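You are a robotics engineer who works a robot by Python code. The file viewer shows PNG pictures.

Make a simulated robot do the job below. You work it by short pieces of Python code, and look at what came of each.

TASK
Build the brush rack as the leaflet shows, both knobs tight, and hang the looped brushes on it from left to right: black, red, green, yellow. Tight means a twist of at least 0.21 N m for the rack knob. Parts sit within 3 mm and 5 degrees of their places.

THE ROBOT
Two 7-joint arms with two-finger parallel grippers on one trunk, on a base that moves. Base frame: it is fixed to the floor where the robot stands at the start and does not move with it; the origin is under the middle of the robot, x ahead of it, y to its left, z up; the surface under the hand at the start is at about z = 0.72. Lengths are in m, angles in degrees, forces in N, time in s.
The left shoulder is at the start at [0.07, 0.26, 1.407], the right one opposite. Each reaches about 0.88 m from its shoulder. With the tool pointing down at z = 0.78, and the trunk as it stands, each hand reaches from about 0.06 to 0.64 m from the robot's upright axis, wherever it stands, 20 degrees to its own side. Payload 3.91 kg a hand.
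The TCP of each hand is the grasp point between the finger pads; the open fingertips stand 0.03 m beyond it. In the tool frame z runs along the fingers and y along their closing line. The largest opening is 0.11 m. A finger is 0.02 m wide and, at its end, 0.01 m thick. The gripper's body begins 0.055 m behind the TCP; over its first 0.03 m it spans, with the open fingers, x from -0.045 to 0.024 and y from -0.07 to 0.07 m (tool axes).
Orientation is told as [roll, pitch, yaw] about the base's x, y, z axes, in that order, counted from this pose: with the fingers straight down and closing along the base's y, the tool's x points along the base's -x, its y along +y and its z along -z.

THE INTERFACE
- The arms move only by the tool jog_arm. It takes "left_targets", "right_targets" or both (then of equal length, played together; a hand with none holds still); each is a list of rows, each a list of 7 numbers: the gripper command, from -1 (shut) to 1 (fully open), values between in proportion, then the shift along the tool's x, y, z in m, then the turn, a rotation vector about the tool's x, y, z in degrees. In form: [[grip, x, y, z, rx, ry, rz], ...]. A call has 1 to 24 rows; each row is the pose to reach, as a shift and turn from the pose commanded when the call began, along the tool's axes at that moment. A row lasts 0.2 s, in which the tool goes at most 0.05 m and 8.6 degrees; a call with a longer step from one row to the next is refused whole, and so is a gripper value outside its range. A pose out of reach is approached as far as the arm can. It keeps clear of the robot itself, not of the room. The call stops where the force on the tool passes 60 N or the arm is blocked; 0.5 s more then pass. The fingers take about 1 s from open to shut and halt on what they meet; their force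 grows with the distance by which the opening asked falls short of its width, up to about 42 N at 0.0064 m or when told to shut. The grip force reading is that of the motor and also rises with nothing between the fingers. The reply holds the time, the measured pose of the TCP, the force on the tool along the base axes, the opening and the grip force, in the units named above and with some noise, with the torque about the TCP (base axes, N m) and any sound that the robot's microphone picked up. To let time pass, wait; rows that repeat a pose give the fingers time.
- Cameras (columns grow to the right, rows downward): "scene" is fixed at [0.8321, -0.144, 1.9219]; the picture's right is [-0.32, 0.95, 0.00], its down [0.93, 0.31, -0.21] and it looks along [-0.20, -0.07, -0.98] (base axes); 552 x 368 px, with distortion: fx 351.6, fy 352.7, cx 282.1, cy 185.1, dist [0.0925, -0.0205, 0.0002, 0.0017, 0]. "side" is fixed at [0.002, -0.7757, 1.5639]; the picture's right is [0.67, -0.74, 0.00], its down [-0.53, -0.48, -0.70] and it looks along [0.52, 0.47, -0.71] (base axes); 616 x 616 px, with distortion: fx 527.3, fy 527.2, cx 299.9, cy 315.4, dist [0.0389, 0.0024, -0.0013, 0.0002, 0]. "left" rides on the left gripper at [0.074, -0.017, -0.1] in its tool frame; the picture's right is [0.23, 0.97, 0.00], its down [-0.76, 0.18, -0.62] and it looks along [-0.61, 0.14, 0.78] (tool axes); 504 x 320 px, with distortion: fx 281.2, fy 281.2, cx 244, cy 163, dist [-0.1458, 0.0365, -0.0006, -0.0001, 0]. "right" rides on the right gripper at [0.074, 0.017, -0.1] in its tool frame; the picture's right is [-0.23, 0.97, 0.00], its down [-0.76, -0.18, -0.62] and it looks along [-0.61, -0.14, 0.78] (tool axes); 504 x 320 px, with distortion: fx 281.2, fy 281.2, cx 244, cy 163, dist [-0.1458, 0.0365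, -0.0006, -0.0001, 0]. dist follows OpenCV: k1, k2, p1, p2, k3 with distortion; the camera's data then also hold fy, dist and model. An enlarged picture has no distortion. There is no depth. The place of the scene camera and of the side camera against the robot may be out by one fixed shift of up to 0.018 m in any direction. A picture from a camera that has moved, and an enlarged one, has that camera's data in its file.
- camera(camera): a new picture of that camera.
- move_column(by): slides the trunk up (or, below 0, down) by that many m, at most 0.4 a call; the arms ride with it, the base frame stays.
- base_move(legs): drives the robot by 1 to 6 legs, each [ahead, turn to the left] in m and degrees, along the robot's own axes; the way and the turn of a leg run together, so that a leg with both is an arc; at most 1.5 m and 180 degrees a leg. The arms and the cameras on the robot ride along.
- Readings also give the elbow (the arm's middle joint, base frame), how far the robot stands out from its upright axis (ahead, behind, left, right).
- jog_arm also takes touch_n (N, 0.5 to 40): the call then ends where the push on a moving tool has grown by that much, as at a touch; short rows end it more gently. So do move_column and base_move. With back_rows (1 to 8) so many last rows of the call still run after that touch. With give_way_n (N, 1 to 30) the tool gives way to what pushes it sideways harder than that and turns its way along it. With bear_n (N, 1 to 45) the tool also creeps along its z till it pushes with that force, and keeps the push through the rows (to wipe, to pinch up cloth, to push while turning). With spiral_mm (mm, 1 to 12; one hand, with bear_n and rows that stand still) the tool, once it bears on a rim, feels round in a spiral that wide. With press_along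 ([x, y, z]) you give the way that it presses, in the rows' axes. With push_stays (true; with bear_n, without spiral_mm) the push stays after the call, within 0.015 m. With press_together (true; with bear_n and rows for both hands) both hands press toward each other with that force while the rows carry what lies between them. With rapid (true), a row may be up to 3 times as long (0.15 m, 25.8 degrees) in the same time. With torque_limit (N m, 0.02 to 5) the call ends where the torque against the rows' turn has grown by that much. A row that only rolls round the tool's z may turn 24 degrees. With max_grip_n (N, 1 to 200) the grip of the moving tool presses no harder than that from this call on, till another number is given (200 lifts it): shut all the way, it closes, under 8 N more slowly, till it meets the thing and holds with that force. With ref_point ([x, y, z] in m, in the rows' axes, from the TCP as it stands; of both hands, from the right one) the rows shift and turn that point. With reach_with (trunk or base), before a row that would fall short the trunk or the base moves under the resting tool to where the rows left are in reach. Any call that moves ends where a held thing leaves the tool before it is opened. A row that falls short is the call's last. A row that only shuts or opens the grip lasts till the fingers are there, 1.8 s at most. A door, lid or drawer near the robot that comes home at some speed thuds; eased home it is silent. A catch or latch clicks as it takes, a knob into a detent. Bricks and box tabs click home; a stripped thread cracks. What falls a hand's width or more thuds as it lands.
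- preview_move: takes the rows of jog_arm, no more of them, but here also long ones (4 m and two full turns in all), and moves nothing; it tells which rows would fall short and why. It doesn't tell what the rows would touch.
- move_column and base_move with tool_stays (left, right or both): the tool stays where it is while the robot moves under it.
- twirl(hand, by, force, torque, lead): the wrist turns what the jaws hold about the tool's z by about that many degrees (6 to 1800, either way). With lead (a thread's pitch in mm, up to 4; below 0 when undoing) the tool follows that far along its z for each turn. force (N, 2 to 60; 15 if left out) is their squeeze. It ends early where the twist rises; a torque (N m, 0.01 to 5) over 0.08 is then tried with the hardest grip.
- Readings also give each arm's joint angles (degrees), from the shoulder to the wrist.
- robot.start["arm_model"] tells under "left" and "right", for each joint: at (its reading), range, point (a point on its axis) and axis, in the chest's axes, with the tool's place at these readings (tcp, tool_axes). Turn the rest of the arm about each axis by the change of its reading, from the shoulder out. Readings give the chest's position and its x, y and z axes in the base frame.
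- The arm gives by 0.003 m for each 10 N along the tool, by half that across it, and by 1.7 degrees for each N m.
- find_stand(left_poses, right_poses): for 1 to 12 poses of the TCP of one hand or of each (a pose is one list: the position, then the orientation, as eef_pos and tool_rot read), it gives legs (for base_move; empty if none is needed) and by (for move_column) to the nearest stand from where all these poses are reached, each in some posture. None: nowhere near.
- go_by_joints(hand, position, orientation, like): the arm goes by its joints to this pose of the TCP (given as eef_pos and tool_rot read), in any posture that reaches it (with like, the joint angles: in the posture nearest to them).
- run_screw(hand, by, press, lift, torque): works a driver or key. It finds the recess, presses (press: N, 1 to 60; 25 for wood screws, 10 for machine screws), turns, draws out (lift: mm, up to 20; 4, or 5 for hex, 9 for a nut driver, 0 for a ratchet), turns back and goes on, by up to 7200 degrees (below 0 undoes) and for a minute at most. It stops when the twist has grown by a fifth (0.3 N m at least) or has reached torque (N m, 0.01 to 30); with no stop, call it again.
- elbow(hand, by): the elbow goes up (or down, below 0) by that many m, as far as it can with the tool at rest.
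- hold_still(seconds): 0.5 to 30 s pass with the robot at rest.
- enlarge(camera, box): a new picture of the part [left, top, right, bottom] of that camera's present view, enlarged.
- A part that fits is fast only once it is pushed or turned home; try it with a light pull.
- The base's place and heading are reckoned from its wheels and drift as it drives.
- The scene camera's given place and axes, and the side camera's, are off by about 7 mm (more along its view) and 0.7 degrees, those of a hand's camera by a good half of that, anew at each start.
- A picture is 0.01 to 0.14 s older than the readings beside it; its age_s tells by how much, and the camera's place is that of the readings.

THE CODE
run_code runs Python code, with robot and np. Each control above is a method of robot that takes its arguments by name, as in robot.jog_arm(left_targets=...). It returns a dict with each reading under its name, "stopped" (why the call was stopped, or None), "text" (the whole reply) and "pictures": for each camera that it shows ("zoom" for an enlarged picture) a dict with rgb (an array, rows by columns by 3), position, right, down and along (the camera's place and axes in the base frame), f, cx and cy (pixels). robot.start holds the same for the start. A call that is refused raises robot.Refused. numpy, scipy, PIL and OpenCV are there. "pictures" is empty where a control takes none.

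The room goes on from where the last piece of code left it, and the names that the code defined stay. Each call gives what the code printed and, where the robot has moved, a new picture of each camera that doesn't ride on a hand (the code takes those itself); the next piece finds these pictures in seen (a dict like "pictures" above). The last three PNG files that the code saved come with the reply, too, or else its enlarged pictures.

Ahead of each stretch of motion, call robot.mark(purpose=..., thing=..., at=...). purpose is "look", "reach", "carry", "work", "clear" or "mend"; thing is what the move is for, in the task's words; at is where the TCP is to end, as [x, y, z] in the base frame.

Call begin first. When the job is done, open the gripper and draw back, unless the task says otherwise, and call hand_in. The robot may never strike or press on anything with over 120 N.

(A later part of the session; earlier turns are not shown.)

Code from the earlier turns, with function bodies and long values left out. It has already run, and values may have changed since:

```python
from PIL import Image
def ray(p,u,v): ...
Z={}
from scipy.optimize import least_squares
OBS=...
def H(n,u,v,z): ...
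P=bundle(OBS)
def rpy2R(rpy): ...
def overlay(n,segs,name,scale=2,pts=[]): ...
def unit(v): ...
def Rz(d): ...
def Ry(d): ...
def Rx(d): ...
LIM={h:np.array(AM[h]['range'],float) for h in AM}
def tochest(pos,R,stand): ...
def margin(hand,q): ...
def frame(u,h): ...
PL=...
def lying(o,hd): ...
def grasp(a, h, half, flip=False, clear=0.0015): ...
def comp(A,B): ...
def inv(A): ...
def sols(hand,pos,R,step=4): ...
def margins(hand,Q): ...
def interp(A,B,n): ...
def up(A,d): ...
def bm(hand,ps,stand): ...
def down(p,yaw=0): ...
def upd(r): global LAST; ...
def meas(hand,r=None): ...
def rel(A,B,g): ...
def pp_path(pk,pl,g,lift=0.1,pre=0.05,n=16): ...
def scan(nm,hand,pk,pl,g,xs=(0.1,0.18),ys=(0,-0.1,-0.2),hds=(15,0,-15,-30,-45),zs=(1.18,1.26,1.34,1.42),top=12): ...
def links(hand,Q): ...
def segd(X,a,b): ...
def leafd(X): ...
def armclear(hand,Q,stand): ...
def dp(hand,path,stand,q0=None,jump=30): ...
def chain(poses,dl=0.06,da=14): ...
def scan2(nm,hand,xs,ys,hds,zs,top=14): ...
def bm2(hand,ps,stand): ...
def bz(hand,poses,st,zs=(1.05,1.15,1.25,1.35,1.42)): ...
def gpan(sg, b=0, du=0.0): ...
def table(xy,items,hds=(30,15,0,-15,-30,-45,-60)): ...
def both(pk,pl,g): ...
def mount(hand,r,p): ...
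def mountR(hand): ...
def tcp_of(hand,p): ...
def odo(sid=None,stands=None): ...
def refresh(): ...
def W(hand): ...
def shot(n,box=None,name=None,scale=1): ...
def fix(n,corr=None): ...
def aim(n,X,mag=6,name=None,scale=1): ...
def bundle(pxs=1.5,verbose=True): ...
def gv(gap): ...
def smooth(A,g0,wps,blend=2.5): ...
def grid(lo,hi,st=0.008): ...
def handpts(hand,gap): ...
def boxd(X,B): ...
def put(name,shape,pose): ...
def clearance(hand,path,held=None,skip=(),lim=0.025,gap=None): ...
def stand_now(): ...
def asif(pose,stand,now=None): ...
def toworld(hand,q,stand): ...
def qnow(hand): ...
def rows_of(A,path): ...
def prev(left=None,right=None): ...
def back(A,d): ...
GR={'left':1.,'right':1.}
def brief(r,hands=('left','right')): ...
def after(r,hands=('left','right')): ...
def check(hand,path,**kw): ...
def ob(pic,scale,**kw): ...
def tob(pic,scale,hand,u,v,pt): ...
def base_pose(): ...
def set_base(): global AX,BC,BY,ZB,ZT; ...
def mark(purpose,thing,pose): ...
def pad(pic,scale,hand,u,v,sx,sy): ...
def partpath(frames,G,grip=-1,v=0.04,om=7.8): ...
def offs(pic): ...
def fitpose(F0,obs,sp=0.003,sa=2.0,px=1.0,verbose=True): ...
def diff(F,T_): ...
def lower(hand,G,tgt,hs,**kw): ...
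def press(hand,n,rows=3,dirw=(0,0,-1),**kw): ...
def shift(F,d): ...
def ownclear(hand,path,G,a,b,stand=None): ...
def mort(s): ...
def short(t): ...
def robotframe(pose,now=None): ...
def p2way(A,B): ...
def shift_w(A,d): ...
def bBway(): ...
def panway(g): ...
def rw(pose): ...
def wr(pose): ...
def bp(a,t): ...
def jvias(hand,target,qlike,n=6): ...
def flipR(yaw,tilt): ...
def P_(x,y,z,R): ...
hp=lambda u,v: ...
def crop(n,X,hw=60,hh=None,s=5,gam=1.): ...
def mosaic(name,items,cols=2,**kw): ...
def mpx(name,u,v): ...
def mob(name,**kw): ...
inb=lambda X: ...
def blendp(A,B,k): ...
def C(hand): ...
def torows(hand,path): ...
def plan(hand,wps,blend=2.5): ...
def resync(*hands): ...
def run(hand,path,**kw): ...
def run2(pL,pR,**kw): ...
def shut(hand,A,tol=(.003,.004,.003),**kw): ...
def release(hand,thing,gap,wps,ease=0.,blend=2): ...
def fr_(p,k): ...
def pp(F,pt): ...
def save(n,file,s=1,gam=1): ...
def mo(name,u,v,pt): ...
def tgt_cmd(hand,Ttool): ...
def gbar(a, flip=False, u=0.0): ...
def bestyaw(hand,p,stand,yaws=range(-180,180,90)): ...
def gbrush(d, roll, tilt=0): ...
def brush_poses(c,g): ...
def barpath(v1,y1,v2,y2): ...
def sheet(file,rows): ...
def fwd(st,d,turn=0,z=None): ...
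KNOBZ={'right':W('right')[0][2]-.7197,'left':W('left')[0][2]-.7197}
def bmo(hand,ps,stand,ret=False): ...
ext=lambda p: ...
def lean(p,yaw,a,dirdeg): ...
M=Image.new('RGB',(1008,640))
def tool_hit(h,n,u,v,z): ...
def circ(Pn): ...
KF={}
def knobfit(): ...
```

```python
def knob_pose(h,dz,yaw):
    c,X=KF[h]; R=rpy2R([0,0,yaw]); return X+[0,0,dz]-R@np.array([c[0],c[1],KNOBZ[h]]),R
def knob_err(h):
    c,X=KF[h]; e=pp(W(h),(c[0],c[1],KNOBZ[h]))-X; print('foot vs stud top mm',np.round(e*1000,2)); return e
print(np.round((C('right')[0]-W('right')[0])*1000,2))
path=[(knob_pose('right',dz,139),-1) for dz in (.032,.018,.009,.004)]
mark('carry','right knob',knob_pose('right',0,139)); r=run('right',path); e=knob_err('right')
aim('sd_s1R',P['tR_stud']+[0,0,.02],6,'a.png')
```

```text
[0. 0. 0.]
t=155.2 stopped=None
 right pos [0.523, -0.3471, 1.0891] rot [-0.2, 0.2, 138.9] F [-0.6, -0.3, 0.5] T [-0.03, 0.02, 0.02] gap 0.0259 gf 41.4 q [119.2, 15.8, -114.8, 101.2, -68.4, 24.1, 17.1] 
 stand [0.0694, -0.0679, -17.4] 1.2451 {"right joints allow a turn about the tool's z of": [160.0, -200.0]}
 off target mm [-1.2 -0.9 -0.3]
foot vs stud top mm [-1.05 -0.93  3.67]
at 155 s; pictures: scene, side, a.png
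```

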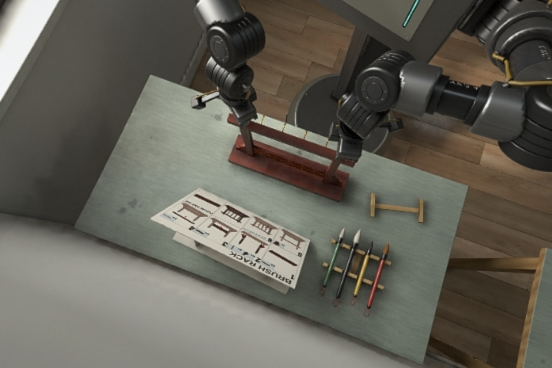

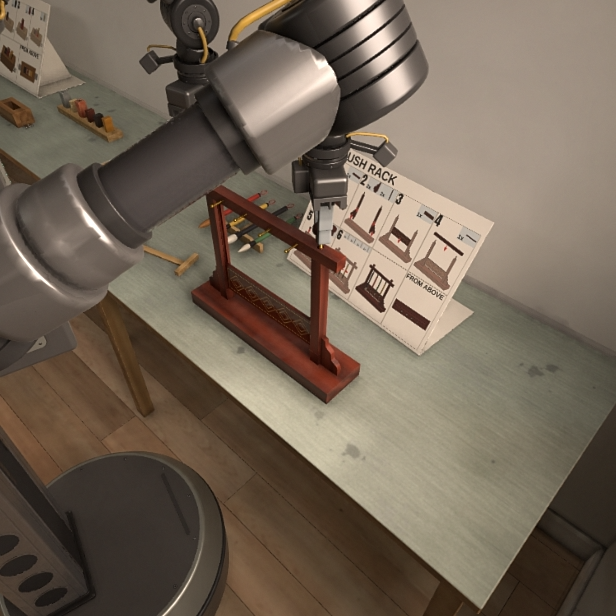

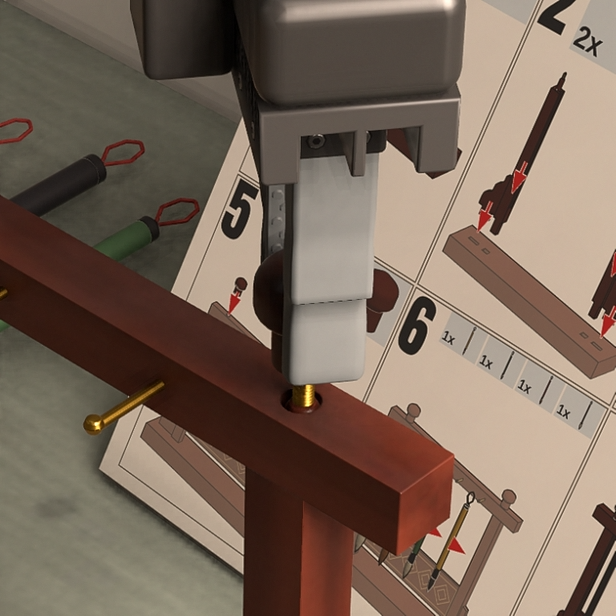

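```python
def ring(Cn,R,r_,col,n=24):
    th=np.linspace(0,2*np.pi,n+1); X=[Cn+R@np.array([r_*np.cos(a),r_*np.sin(a),0]) for a in th]; return [(X[i],X[i+1],col) for i in range(n)]
A=W('right'); c=KF['right'][0]
segs=ring(pp(A,(c[0],c[1],KNOBZ['right'])),A[1],.0087,'lime')+ring(pp(A,(c[0],c[1],KNOBZ['right']-.0221)),A[1],.0137,'lime')+ring(P['tR_stud']-[0,0,.009],np.eye(3),.003,'cyan')
overlay('sd_s1R',segs,'a.png',5); Image.open('a.png').crop((1150,1150,1950,2150)).point(lambda v:int(255*(v/255)**.7)).save('a.png')
```

```text
at 155 s; pictures: a.png
```

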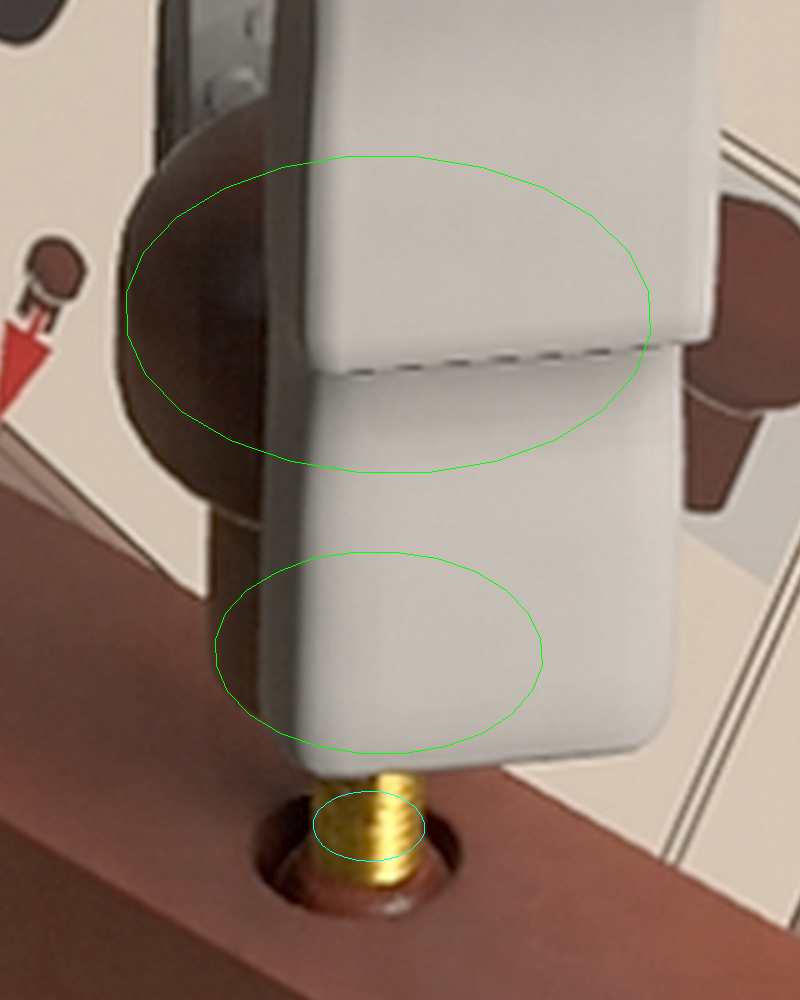

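```python
cc=C('right'); cor=np.r_[-e[:2]*.9,0]
path=[((cc[0]+cor+[0,0,-dz],cc[1]),-1) for dz in (.0015,.003,.0045,.006,.0075,.009,.0105,.012)]
mark('work','right knob',knob_pose('right',-.003,139)); r=run('right',path,touch_n=3); e=knob_err('right'); print(r['text'][-400:])
```

```text
t=157.7 stopped=stopped in row 8 (right hand): the force on the tool changed by as much as was asked; the commanded pose now lies on the row's line, as far along as the tool got
 right pos [0.5229, -0.3464, 1.0783] rot [0.0, -0.1, 138.8] F [-0.6, -0.4, 0.4] T [-0.17, 0.04, 0.01] gap 0.0259 gf 41.9 q [117.9, 15.5, -115.1, 100.8, -68.1, 23.3, 17.0] 
 stand [0.0694, -0.0679, -17.4] 1.2451 {"right joints allow a turn about the tool's z of": [150.0, -200.0], 'stopped in row 8 (right hand)': "the force on the tool changed by as much as was asked; the commanded pose now lies on the row's line, as far along as the tool got"}
 off target mm [-1.9 -0.8  1. ]
foot vs stud top mm [-1.37 -0.25 -7.12]
own, up): [-0.755, 0.185]
robot x, y, heading: [0.0694, -0.0679, -17.4]
stands out: [0.608, 0.284, 0.425, 0.403]
chest position: [0.0687, -0.0682, 1.2451]
chest axes: [[0.9542, -0.2991, -0.0002], [0.2991, 0.9542, 0.0], [0.0002, 0.0, 1.0]]
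stopped in row 8 (right hand): the force on the tool changed by as much as was asked; the commanded pose now lies on the row's line, as far along as the tool got
at 158 s; pictures: scene, side
```

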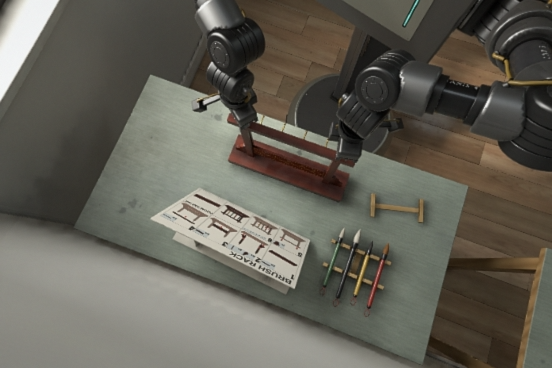

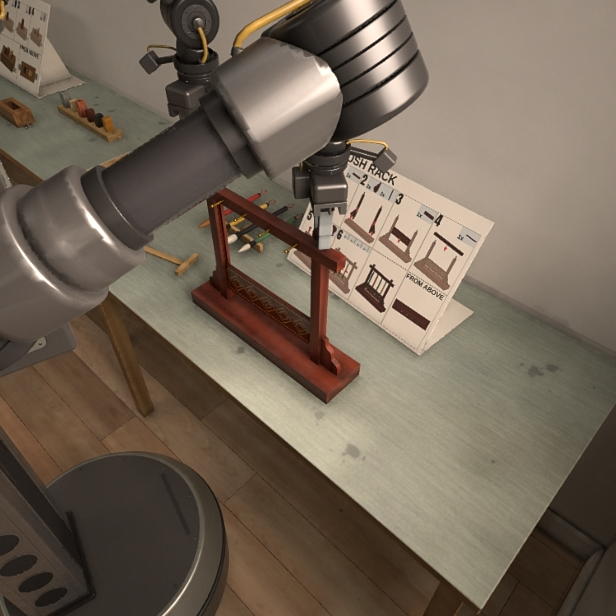

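```python
aim('sd_s2R',P['tR_stud']+[0,0,.02],6); shot('r_s4',[160,40,340,175],'b.png',2)
A=W('right'); gp=.013
segs=ring(pp(A,(c[0],c[1],KNOBZ['right'])),A[1],.0087,'lime')+ring(pp(A,(c[0],c[1],KNOBZ['right']-.0221)),A[1],.0137,'lime')+ring(P['tR_stud']-[0,0,.011],np.eye(3),.0057,'cyan')
for s in (1,-1):
    segs+=[(pp(A,(x,s*y,.03)),pp(A,(x,s*y,-.02)),'red' if y==gp else 'yellow') for x in (.01,-.01) for y in (gp,gp+.01)]
overlay('sd_s2R',segs,'a.png',4); Image.open('a.png').crop((850,700,1650,1800)).point(lambda v:int(255*(v/255)**.7)).save('a.png')
```

```text
at 158 s; pictures: b.png, a.png
```

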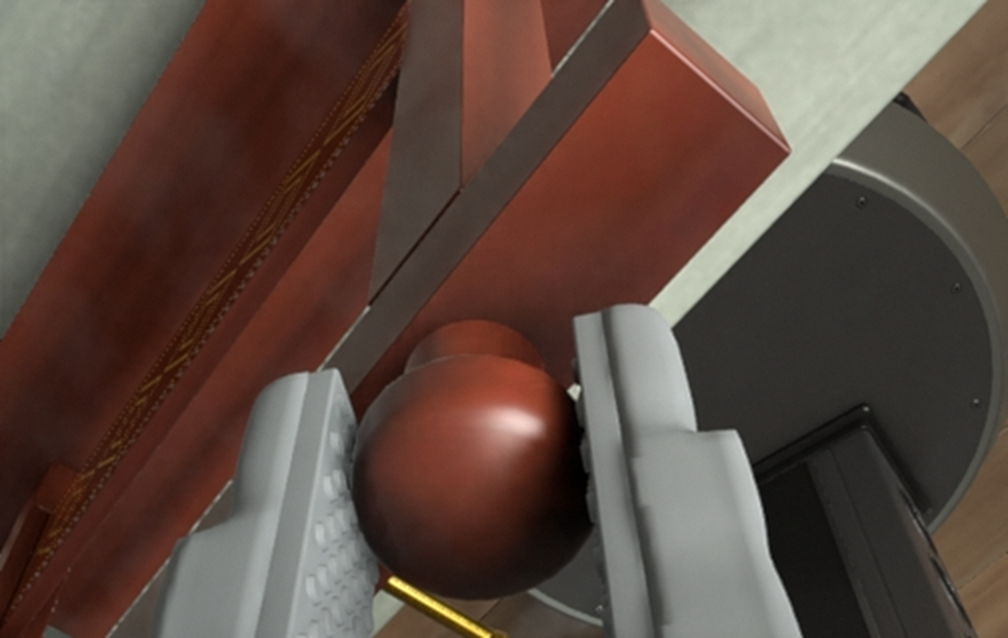

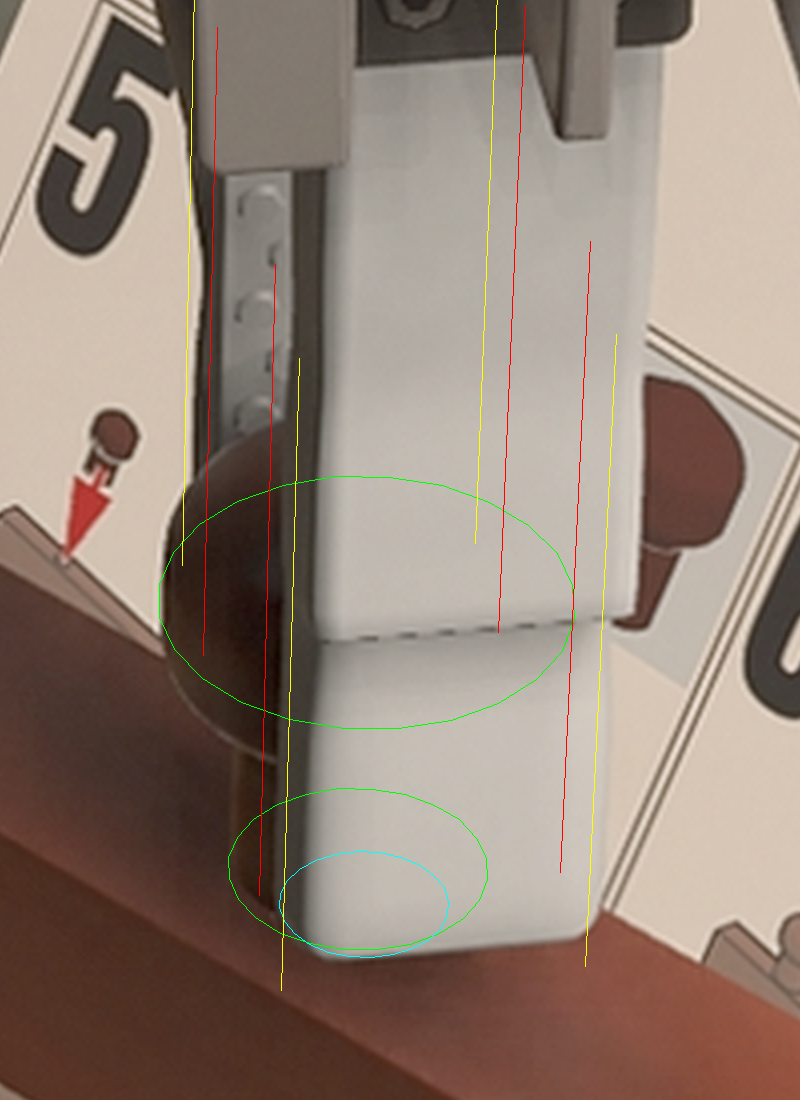

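```python
z0=W('right')[0][2]
rows=[[-1,0,0,0,0,0,a] for a in (12,32,54,76,98,120,138)]
print(robot.preview_move(right_targets=rows)['text'])
mark('work','right knob',knob_pose('right',-.011,139))
r=robot.jog_arm(right_targets=rows,bear_n=3,ref_point=[-.0018,0,0],torque_limit=.25); after(r,('right',)); resync('right'); print((W('right')[0][2]-z0)*1000); print(r['text'][-300:])
aim('sd_s3R',P['tR_stud']+[0,0,.02],6,'a.png',2)
```

```text
every row is in reach
t=159.8 stopped=None
 right pos [0.5191, -0.344, 1.0785] rot [0.2, -0.1, 0.7] F [0.4, -0.4, 1.7] T [-0.05, 0.01, 0.04] gap 0.0259 gf 41.4 q [108.0, 18.2, -98.3, 99.5, -84.4, 16.4, 152.3] 
 stand [0.0694, -0.0679, -17.4] 1.2452 {"right joints allow a turn about the tool's z of": [20.0, -340.0]}
0.20611639092060763
 about the tool's z of: [20.0, -340.0]
trunk travel left (down, up): [-0.755, 0.185]
robot x, y, heading: [0.0694, -0.0679, -17.4]
stands out: [0.565, 0.284, 0.425, 0.412]
chest position: [0.0686, -0.0679, 1.2452]
chest axes: [[0.9542, -0.2991, 0.0], [0.2991, 0.9542, -0.0002], [0.0001, 0.0002, 1.0]]
at 160 s; pictures: scene, side, a.png
```

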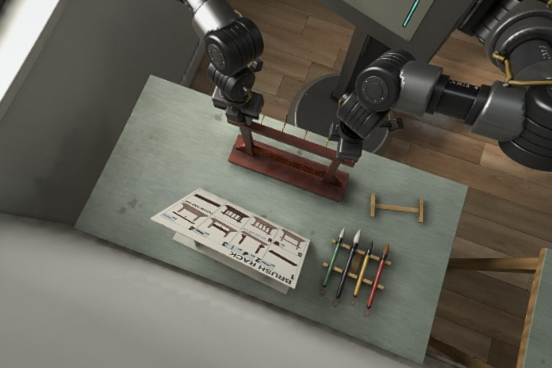

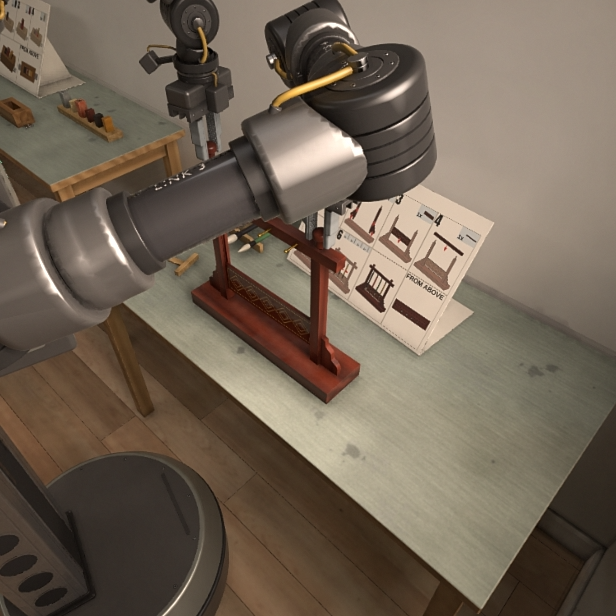

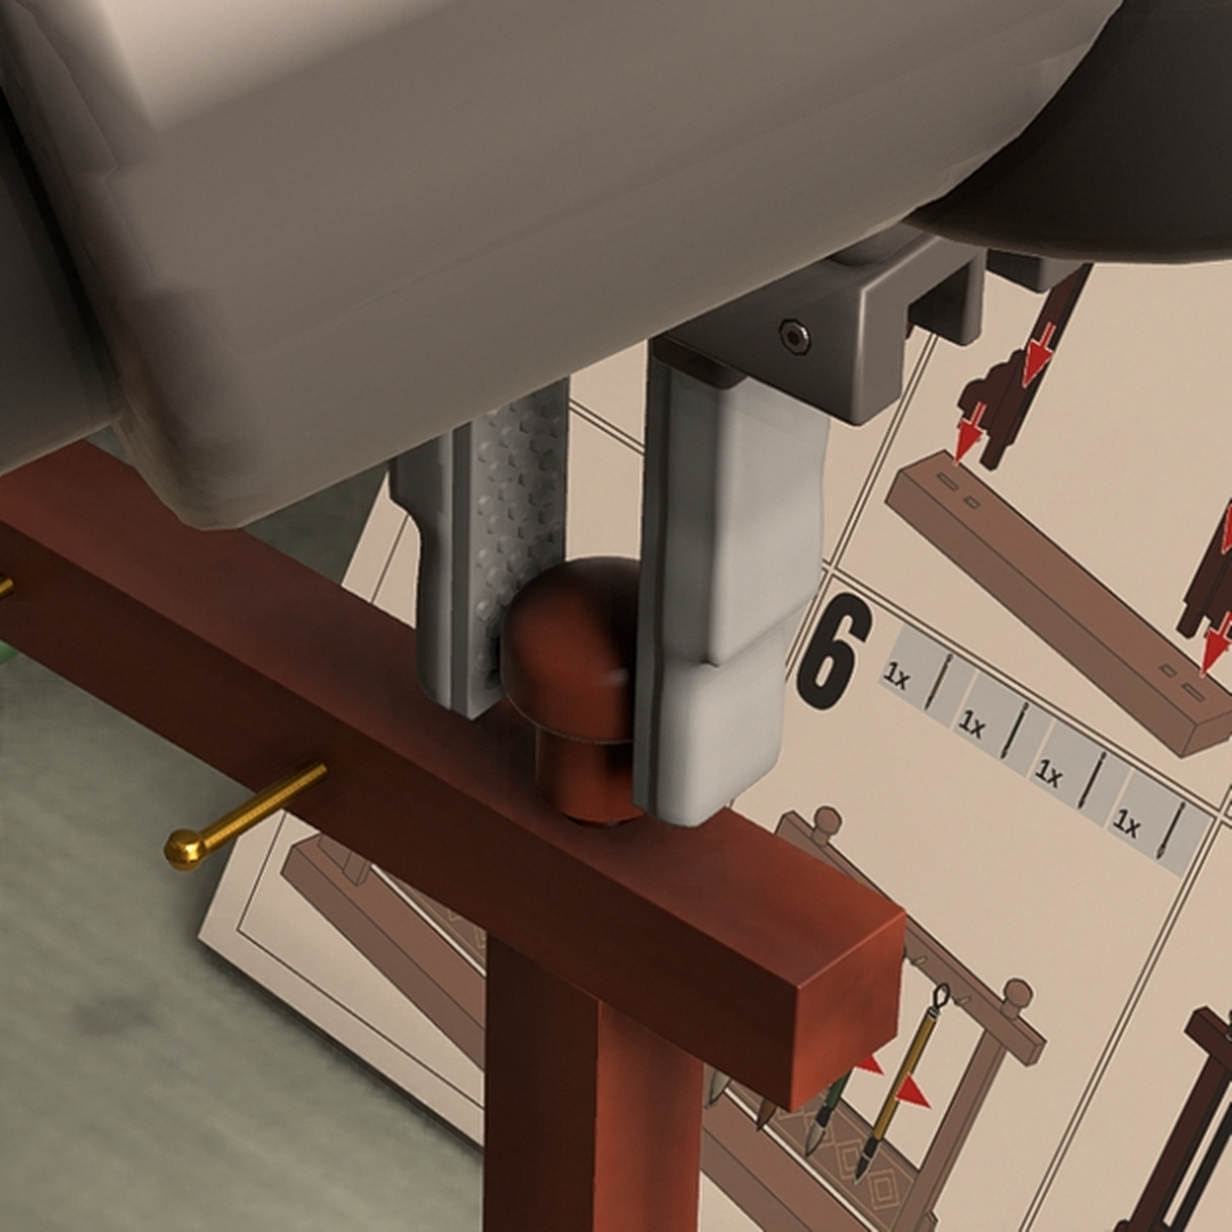

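```python
shot('r_s5',[181,95,307,175],'b.png',2)
A=W('right')
segs=ring(P['tR_stud']-[0,0,.007],np.eye(3),.0087,'cyan')+ring(P['tR_stud']+[0,0,.0151],np.eye(3),.0137,'cyan')
for s in (1,-1):
    segs+=[(pp(A,(x,s*y,.03)),pp(A,(x,s*y,-.02)),'red' if y==gp else 'yellow') for x in (.01,-.01) for y in (gp,)]
overlay('sd_s3R',segs,'a.png',4,pts=[(P['bR_TN'],'lime'),(P['pg4'],'lime')]); Image.open('a.png').crop((300,800,1900,2100)).point(lambda v:int(255*(v/255)**.7)).save('a.png')
```

```text
at 160 s; pictures: b.png, a.png
```

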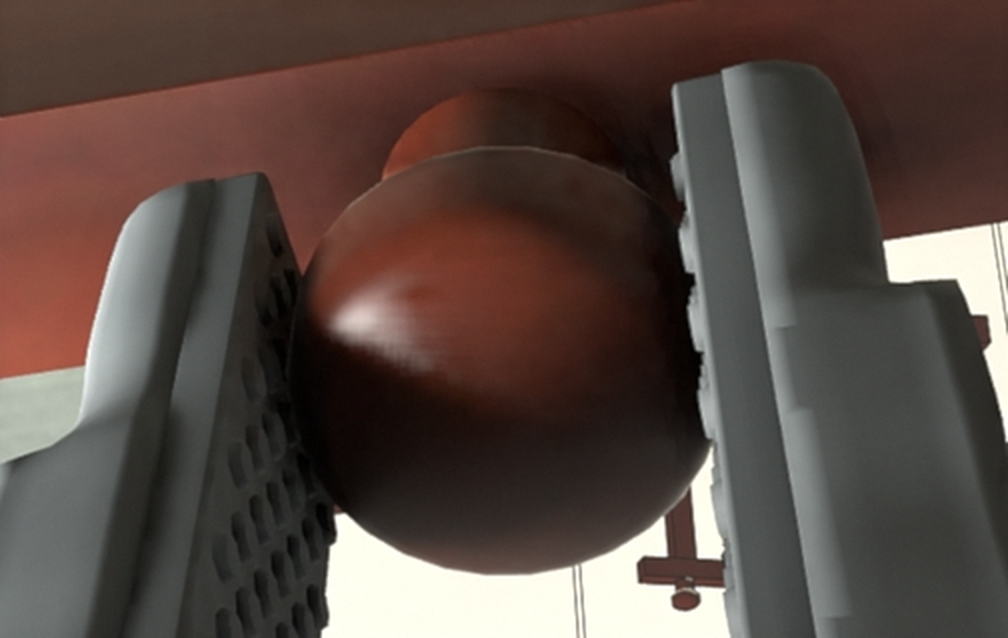

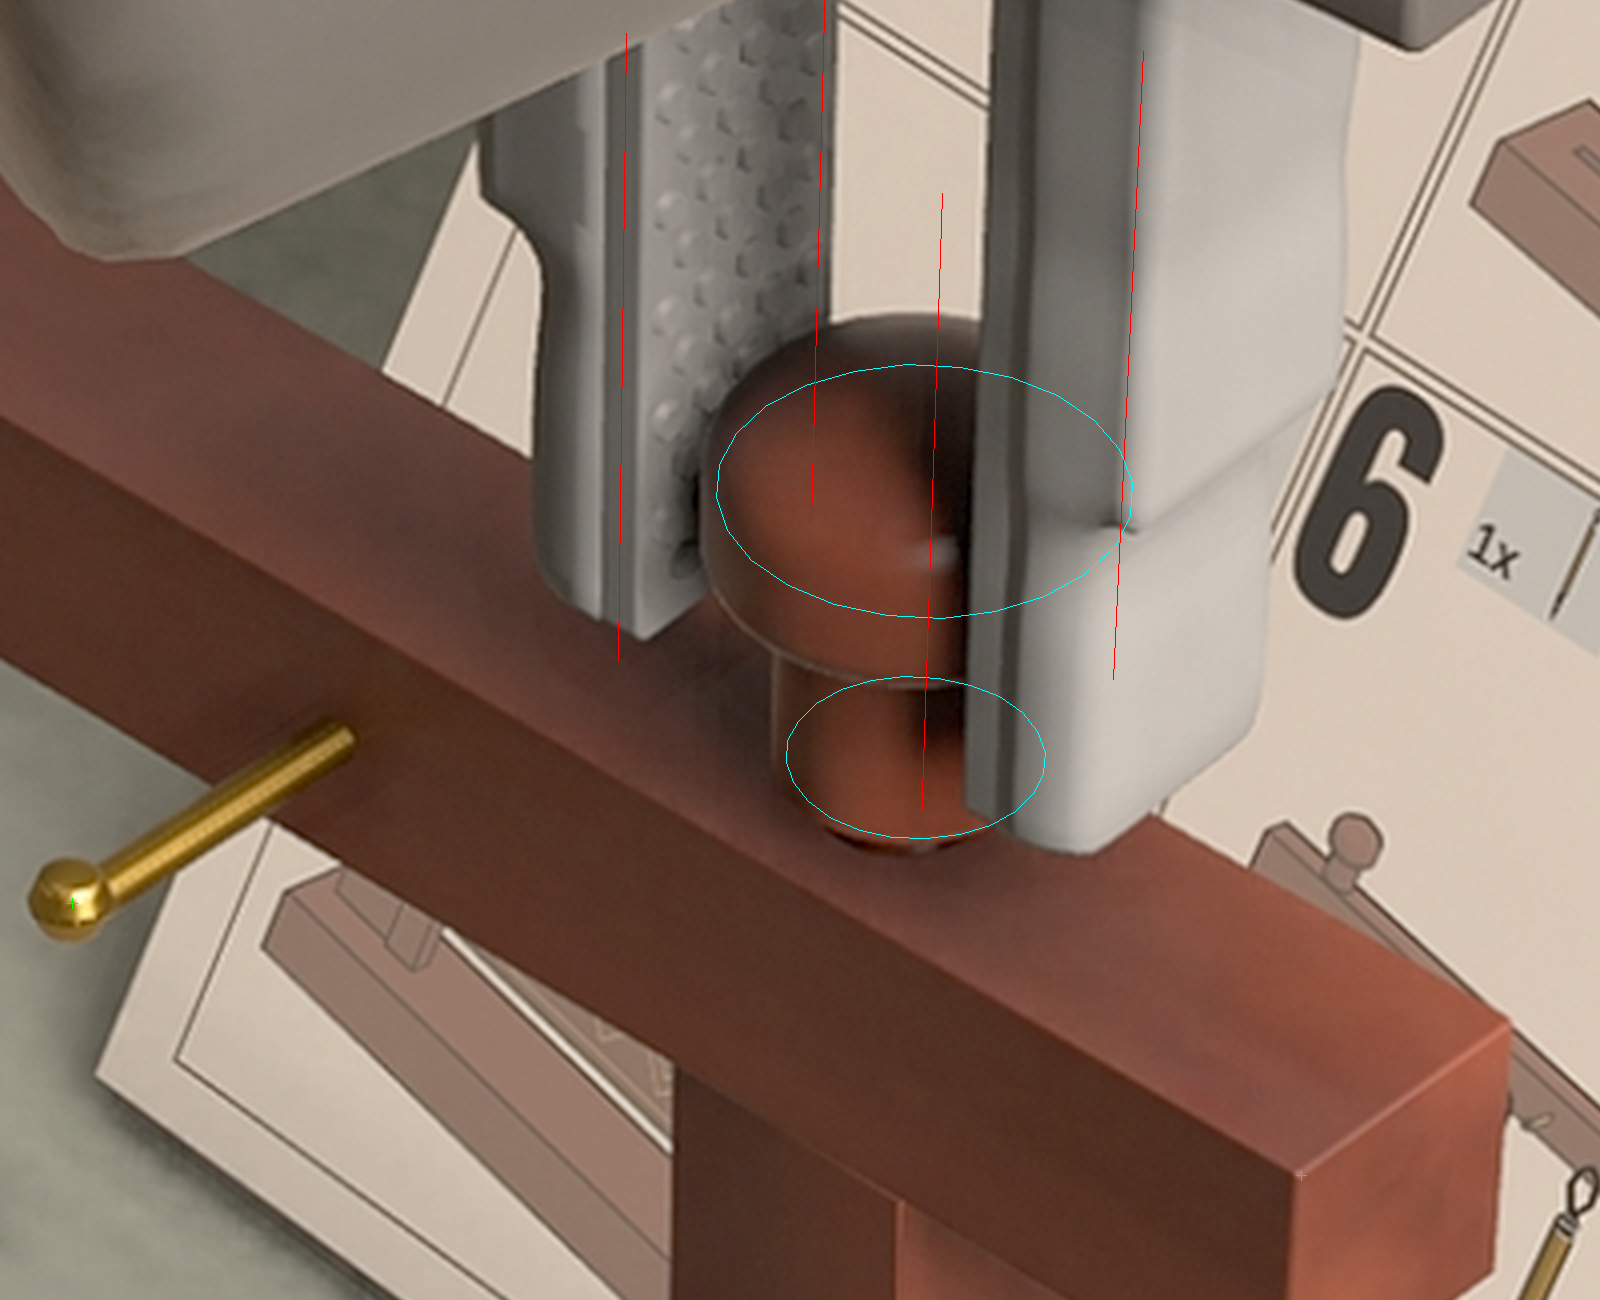

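```python
r=robot.twirl(hand='right',by=1800,lead=1.0,torque=0.3); after(r,('right',)); resync('right'); GR['right']=gv(r['right_finger_gap'])
print(r['text'][:200]); print(r['text'][-700:])
aim('sd_s4R',P['tR_stud']+[0,0,.02],6,'a.png',2)
```

```text
t=218.0 stopped=None
 right pos [0.5219, -0.3453, 1.0738] rot [0.0, -0.8, 0.4] F [0.5, -0.9, 1.2] T [0.01, 0.02, 0.01] gap 0.0416 gf 0.1 q [107.2, 18.2, -97.6, 99.5, -84.8, 15.0, 152.7] 
 stand [0.0693, -0.0679, -17.4] 1.2451 {'left_mean force': [-0.06, -0.11, 0.11], 'right_mean force': [-0.13, 0.07, 0.22], 'fingers rolled': 900.0, 'strokes': 6}
clock: 218.0
left_eef_pos: [0.5346, -0.0789, 1.125]
left_tool_rot: [0.2, 0.0, -80.6]
left_contact_force: [-0.1, 0.5, 0.0]
left_mean force: [-0.06, -0.11, 0.11]
left_wrist_torque: [-0.02, 0.01, -0.04]

116.9, -70.2, 25.7, 123.8]
left_elbow: [0.5369, 0.1636, 1.4436]
right_eef_pos: [0.5246, -0.3455, 1.0754]
right_tool_rot: [0.0, -0.8, 0.8]
right_contact_force: [0.5, -0.9, 1.2]
right_mean force: [-0.13, 0.07, 0.22]
right_wrist_torque: [0.01, 0.02, 0.01]
right_finger_gap: 0.0416
right_grasp_force: 0.1
right_joint angles: [107.2, 18.2, -97.6, 99.5, -84.8, 15.0, 152.7]
right_elbow: [0.3663, -0.5315, 1.35]
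trunk travel left (down, up): [-0.755, 0.185]
robot x, y, heading: [0.0693, -0.0679, -17.4]
stands out: [0.566, 0.284, 0.425, 0.411]
chest position: [0.0687, -0.0682, 1.2451]
chest axes: [[0.9542, -0.2991, -0.0002], [0.2991, 0.9542, 0.0], [0.0002, -0.0001, 1.0]]
fingers rolled: 900.0
strokes: 6
at 218 s; pictures: scene, side, a.png
```

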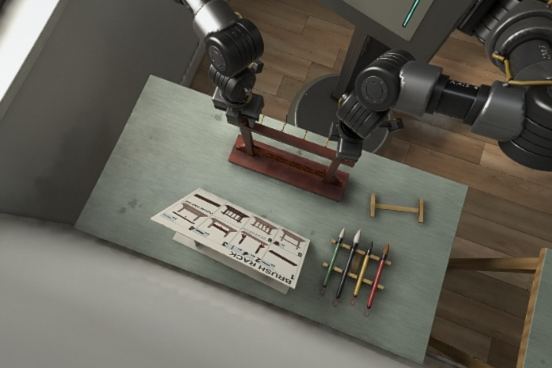

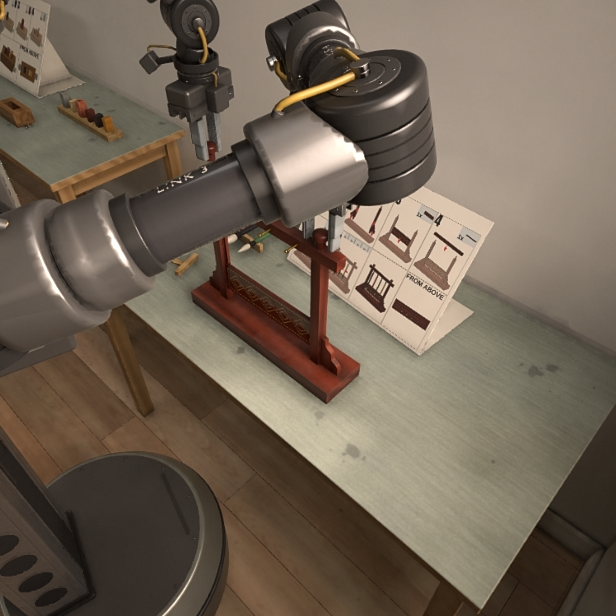

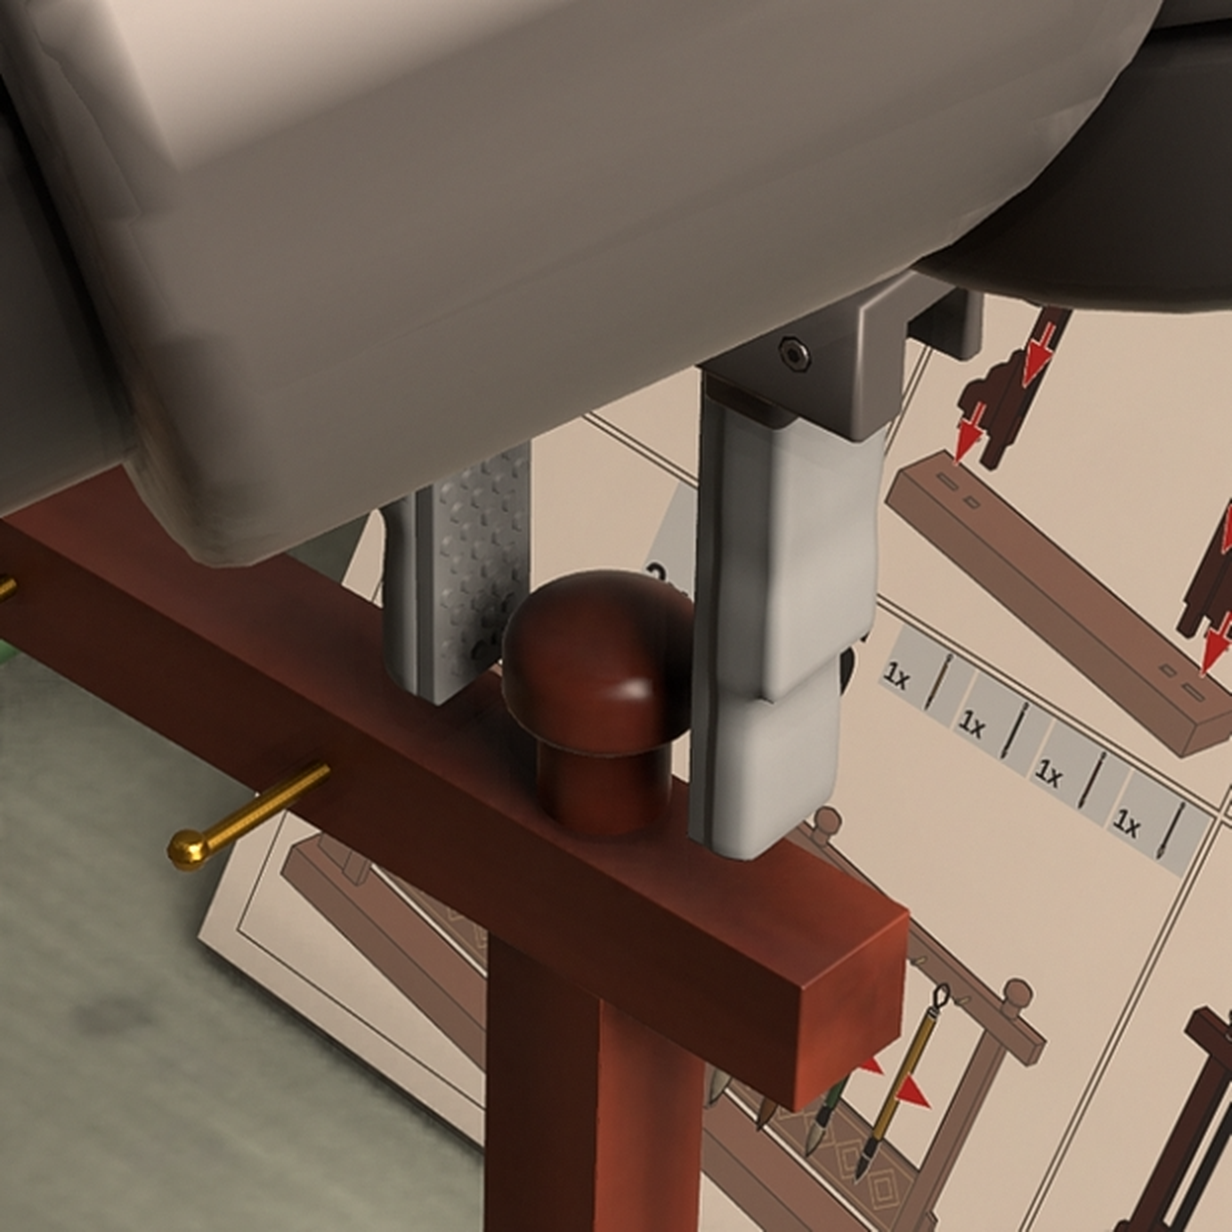

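```python
r=robot.twirl(hand='right',by=1800,lead=1.0,torque=0.3); after(r,('right',)); resync('right'); GR['right']=gv(r['right_finger_gap'])
print(r['text'][-400:])
aim('sd_s5R',P['tR_stud']+[0,0,.02],6,'a.png',2)
```

```text
t=273.1 stopped=the twist at the wrist rose to the torque asked for
 right pos [0.5203, -0.3454, 1.0733] rot [-1.2, 0.5, 116.8] F [-0.3, 0.1, -0.1] T [-0.04, 0.02, 0.0] gap 0.0419 gf 0.1 q [107.7, 18.5, -98.4, 100.3, -83.6, 14.9, 36.8] 
 stand [0.0693, -0.0679, -17.4] 1.2451 {'left_mean force': [0.13, -0.1, -0.35], 'right_mean force': [0.04, 0.09, 0.21], 'fingers rolled': 421.0, 'strokes': 6}
6.8]
right_elbow: [0.3639, -0.5279, 1.3527]
trunk travel left (down, up): [-0.755, 0.185]
robot x, y, heading: [0.0693, -0.0679, -17.4]
stands out: [0.577, 0.284, 0.425, 0.414]
chest position: [0.0687, -0.0682, 1.2451]
chest axes: [[0.9542, -0.2991, -0.0002], [0.2991, 0.9542, 0.0], [0.0002, -0.0001, 1.0]]
fingers rolled: 421.0
strokes: 6
stopped: the twist at the wrist rose to the torque asked for
at 273 s; pictures: scene, side, a.png
```

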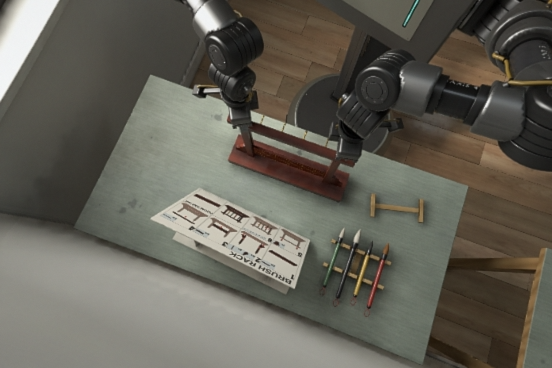

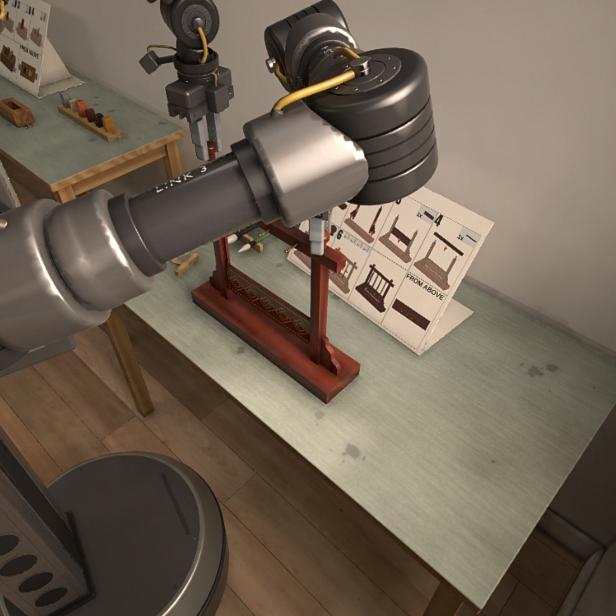

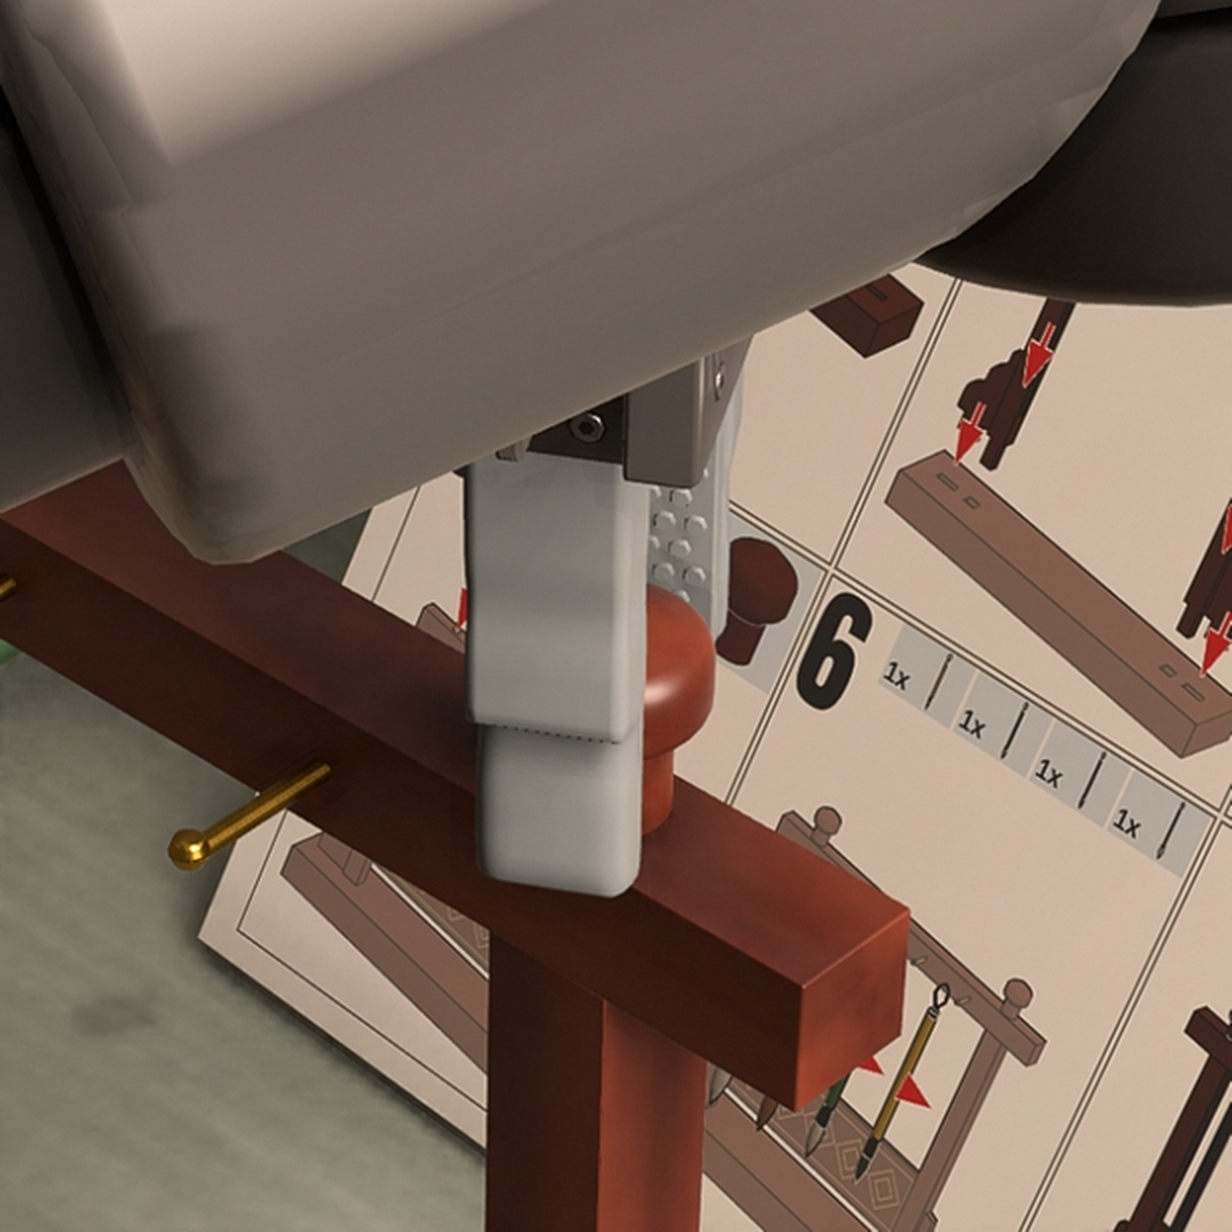

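```python
st=stand_now()
def occl(hand,Q,targets,cam='sd_s5R'):
    o=fix(cam)['position']; S_,E,P5,W_,_,_=links(hand,Q); X=np.stack([S_+(E-S_)*t for t in (.2,.4,.6,.8,1)]+[E+(P5-E)*t for t in (.33,.66,1)]+[W_],1)@Rz(st[2]).T+[st[0],st[1],st[3]]
    return np.min([segd(X,o,np.array(t)).min(1) for t in targets],0)-.07
tg=[P['pg1'],P['pg4'],P['pg4']-[0,0,.2],P['pg1']-[0,0,.2],[.8,.1,.74]]
w=C('right'); cands={}
for pos,rot in (([.45,-.62,.87],[0,-60,0]),([.5,-.66,.85],[0,-45,30]),([.42,-.6,.88],[0,-40,60]),([.56,-.68,.84],[0,-30,40]),([.45,-.66,.86],[0,-20,70])):
    pk_=(np.array(pos),rpy2R(rot)); Q=sols('right',*tochest(*wr(pk_),st),step=3); Q=Q[(Q[:,2]<0)]; m=np.minimum(np.minimum(Q-LIM['right'][:,0],LIM['right'][:,1]-Q).min(1),99); oc=occl('right',Q,tg)
    o=np.argsort(Q[:,2]); print(pos,rot,[(np.round(Q[k,:6]).astype(int).tolist(),int(m[k]),int(oc[k]*1000)) for k in o[::max(1,len(o)//5)]])
    g=gv(.05); wps=[(up(w,.045),g,.025,8),(interp((w[0]+[-.02,-.14,.05],w[1]),(w[0]+[-.02,-.14,.05],pk_[1]),.3),g,.048,8.3),(pk_,g,.048,8.3)]
    path=[(p,g) for p,_ in smooth(w,g,wps,2.5)]; cands[tuple(pos)]=path
    print('   ',len(path),short(prev(right=[wr(p[0]) for p in path][-24:])),clearance('right',path[2:],lim=.03,skip=('knR',)))
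```

```text
[0.45, -0.62, 0.87] [0, -60, 0] [([77, 68, -135, 106, 29, -20], 11, 57), ([52, 72, -99, 107, 16, -18], 37, 84), ([22, 70, -58, 107, 4, -17], 37, 105), ([5, 63, -31, 107, -9, -18], 37, 121), ([-2, 54, -12, 106, -21, -19], 37, 127)]
Traceback (most recent call last):
  File "code165", line 10, in <module>
    g=gv(.05); wps=[(up(w,.045),g,.025,8),(interp((w[0]+[-.02,-.14,.05],w[1]),(w[0]+[-.02,-.14,.05],pk_[1]),.3),g,.048,8.3),(pk_,g,.048,8.3)]
                                           ~~~~~~^^^^^^^^^^^^^^^^^^^^^^^^^^^^^^^^^^^^^^^^^^^^^^^^^^^^^^^^^^^^^^
  File "code19", line 6, in interp
    return [(A[0]+(B[0]-A[0])*k/n,A[1]@Rot.from_rotvec(rv*k/n).as_matrix()) for k in range(1,n+1)]
                                                                                     ~~~~~^^^^^^^
TypeError: 'float' object cannot be interpreted as an integer
at 273 s; pictures: none, as the robot has not moved
```

```python
for pos,rot in (([.45,-.62,.87],[0,-60,0]),([.5,-.66,.85],[0,-45,30]),([.42,-.6,.88],[0,-40,60]),([.56,-.68,.84],[0,-30,40]),([.45,-.66,.86],[0,-20,70])):
    pk_=(np.array(pos),rpy2R(rot)); Q=sols('right',*tochest(*wr(pk_),st),step=3); Q=Q[(Q[:,2]<0)]; m=margins('right',Q); oc=occl('right',Q,tg)
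    o=np.argsort(Q[:,2]); print(pos,rot,[(np.round(Q[k,:6]).astype(int).tolist(),int(m[k]),int(oc[k]*1000)) for k in o[::max(1,len(o)//5)]])
    g=gv(.05); wps=[(up(w,.045),g,.025,8),((w[0]+[-.02,-.14,.05],blendp(w,pk_,.3)[1]),g,.048,8.3),(pk_,g,.048,8.3)]
    path=[(p,g) for p,_ in smooth(w,g,wps,2.5)]; cands[tuple(pos)]=path
    print('   ',len(path),short(prev(right=[wr(p[0]) for p in path][-24:])),clearance('right',path[2:],lim=.03,skip=('knR',)))
```

```text
[0.45, -0.62, 0.87] [0, -60, 0] [([77, 68, -135, 106, 29, -20], 11, 57), ([52, 72, -99, 107, 16, -18], 37, 84), ([22, 70, -58, 107, 4, -17], 37, 105), ([5, 63, -31, 107, -9, -18], 37, 121), ([-2, 54, -12, 106, -21, -19], 37, 127)]
    20 OK clear
[0.5, -0.66, 0.85] [0, -45, 30] [([90, 55, -145, 78, 10, 21], 1, -1), ([79, 60, -120, 78, -8, 21], 26, 29), ([63, 62, -89, 76, -26, 19], 57, 52), ([46, 59, -58, 74, -44, 13], 40, 70), ([36, 52, -31, 69, -61, 4], 23, 79), ([31, 42, -4, 63, -77, -12], 7, 81)]
    16 OK clear
[0.42, -0.6, 0.88] [0, -40, 60] [([101, 60, -147, 91, -12, 33], 0, -6), ([93, 64, -131, 90, -24, 31], 15, 16), ([82, 66, -111, 89, -36, 29], 35, 39), ([68, 67, -88, 87, -49, 26], 35, 53), ([53, 64, -64, 85, -62, 21], 22, 67), ([41, 59, -41, 82, -75, 14], 8, 76)]
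    13 OK clear
[0.56, -0.68, 0.84] [0, -30, 40] [([88, 39, -145, 54, -5, 38], 2, -38), ([83, 42, -127, 52, -23, 36], 19, -30), ([78, 42, -109, 47, -40, 32], 38, -22), ([72, 40, -90, 39, -55, 26], 28, -19), ([69, 37, -76, 30, -65, 19], 19, -22), ([69, 32, -63, 15, -72, 11], 11, -39)]
    15 OK clear
[0.45, -0.66, 0.86] [0, -20, 70] [([100, 47, -147, 76, -29, 33], 0, -44), ([96, 50, -136, 74, -38, 31], 10, -34), ([91, 52, -124, 72, -48, 28], 22, -21), ([84, 53, -111, 70, -57, 24], 26, -8), ([77, 53, -95, 67, -67, 18], 17, 5), ([69, 52, -78, 63, -76, 10], 7, 16)]
    14 OK clear
at 273 s; pictures: scene, side
```

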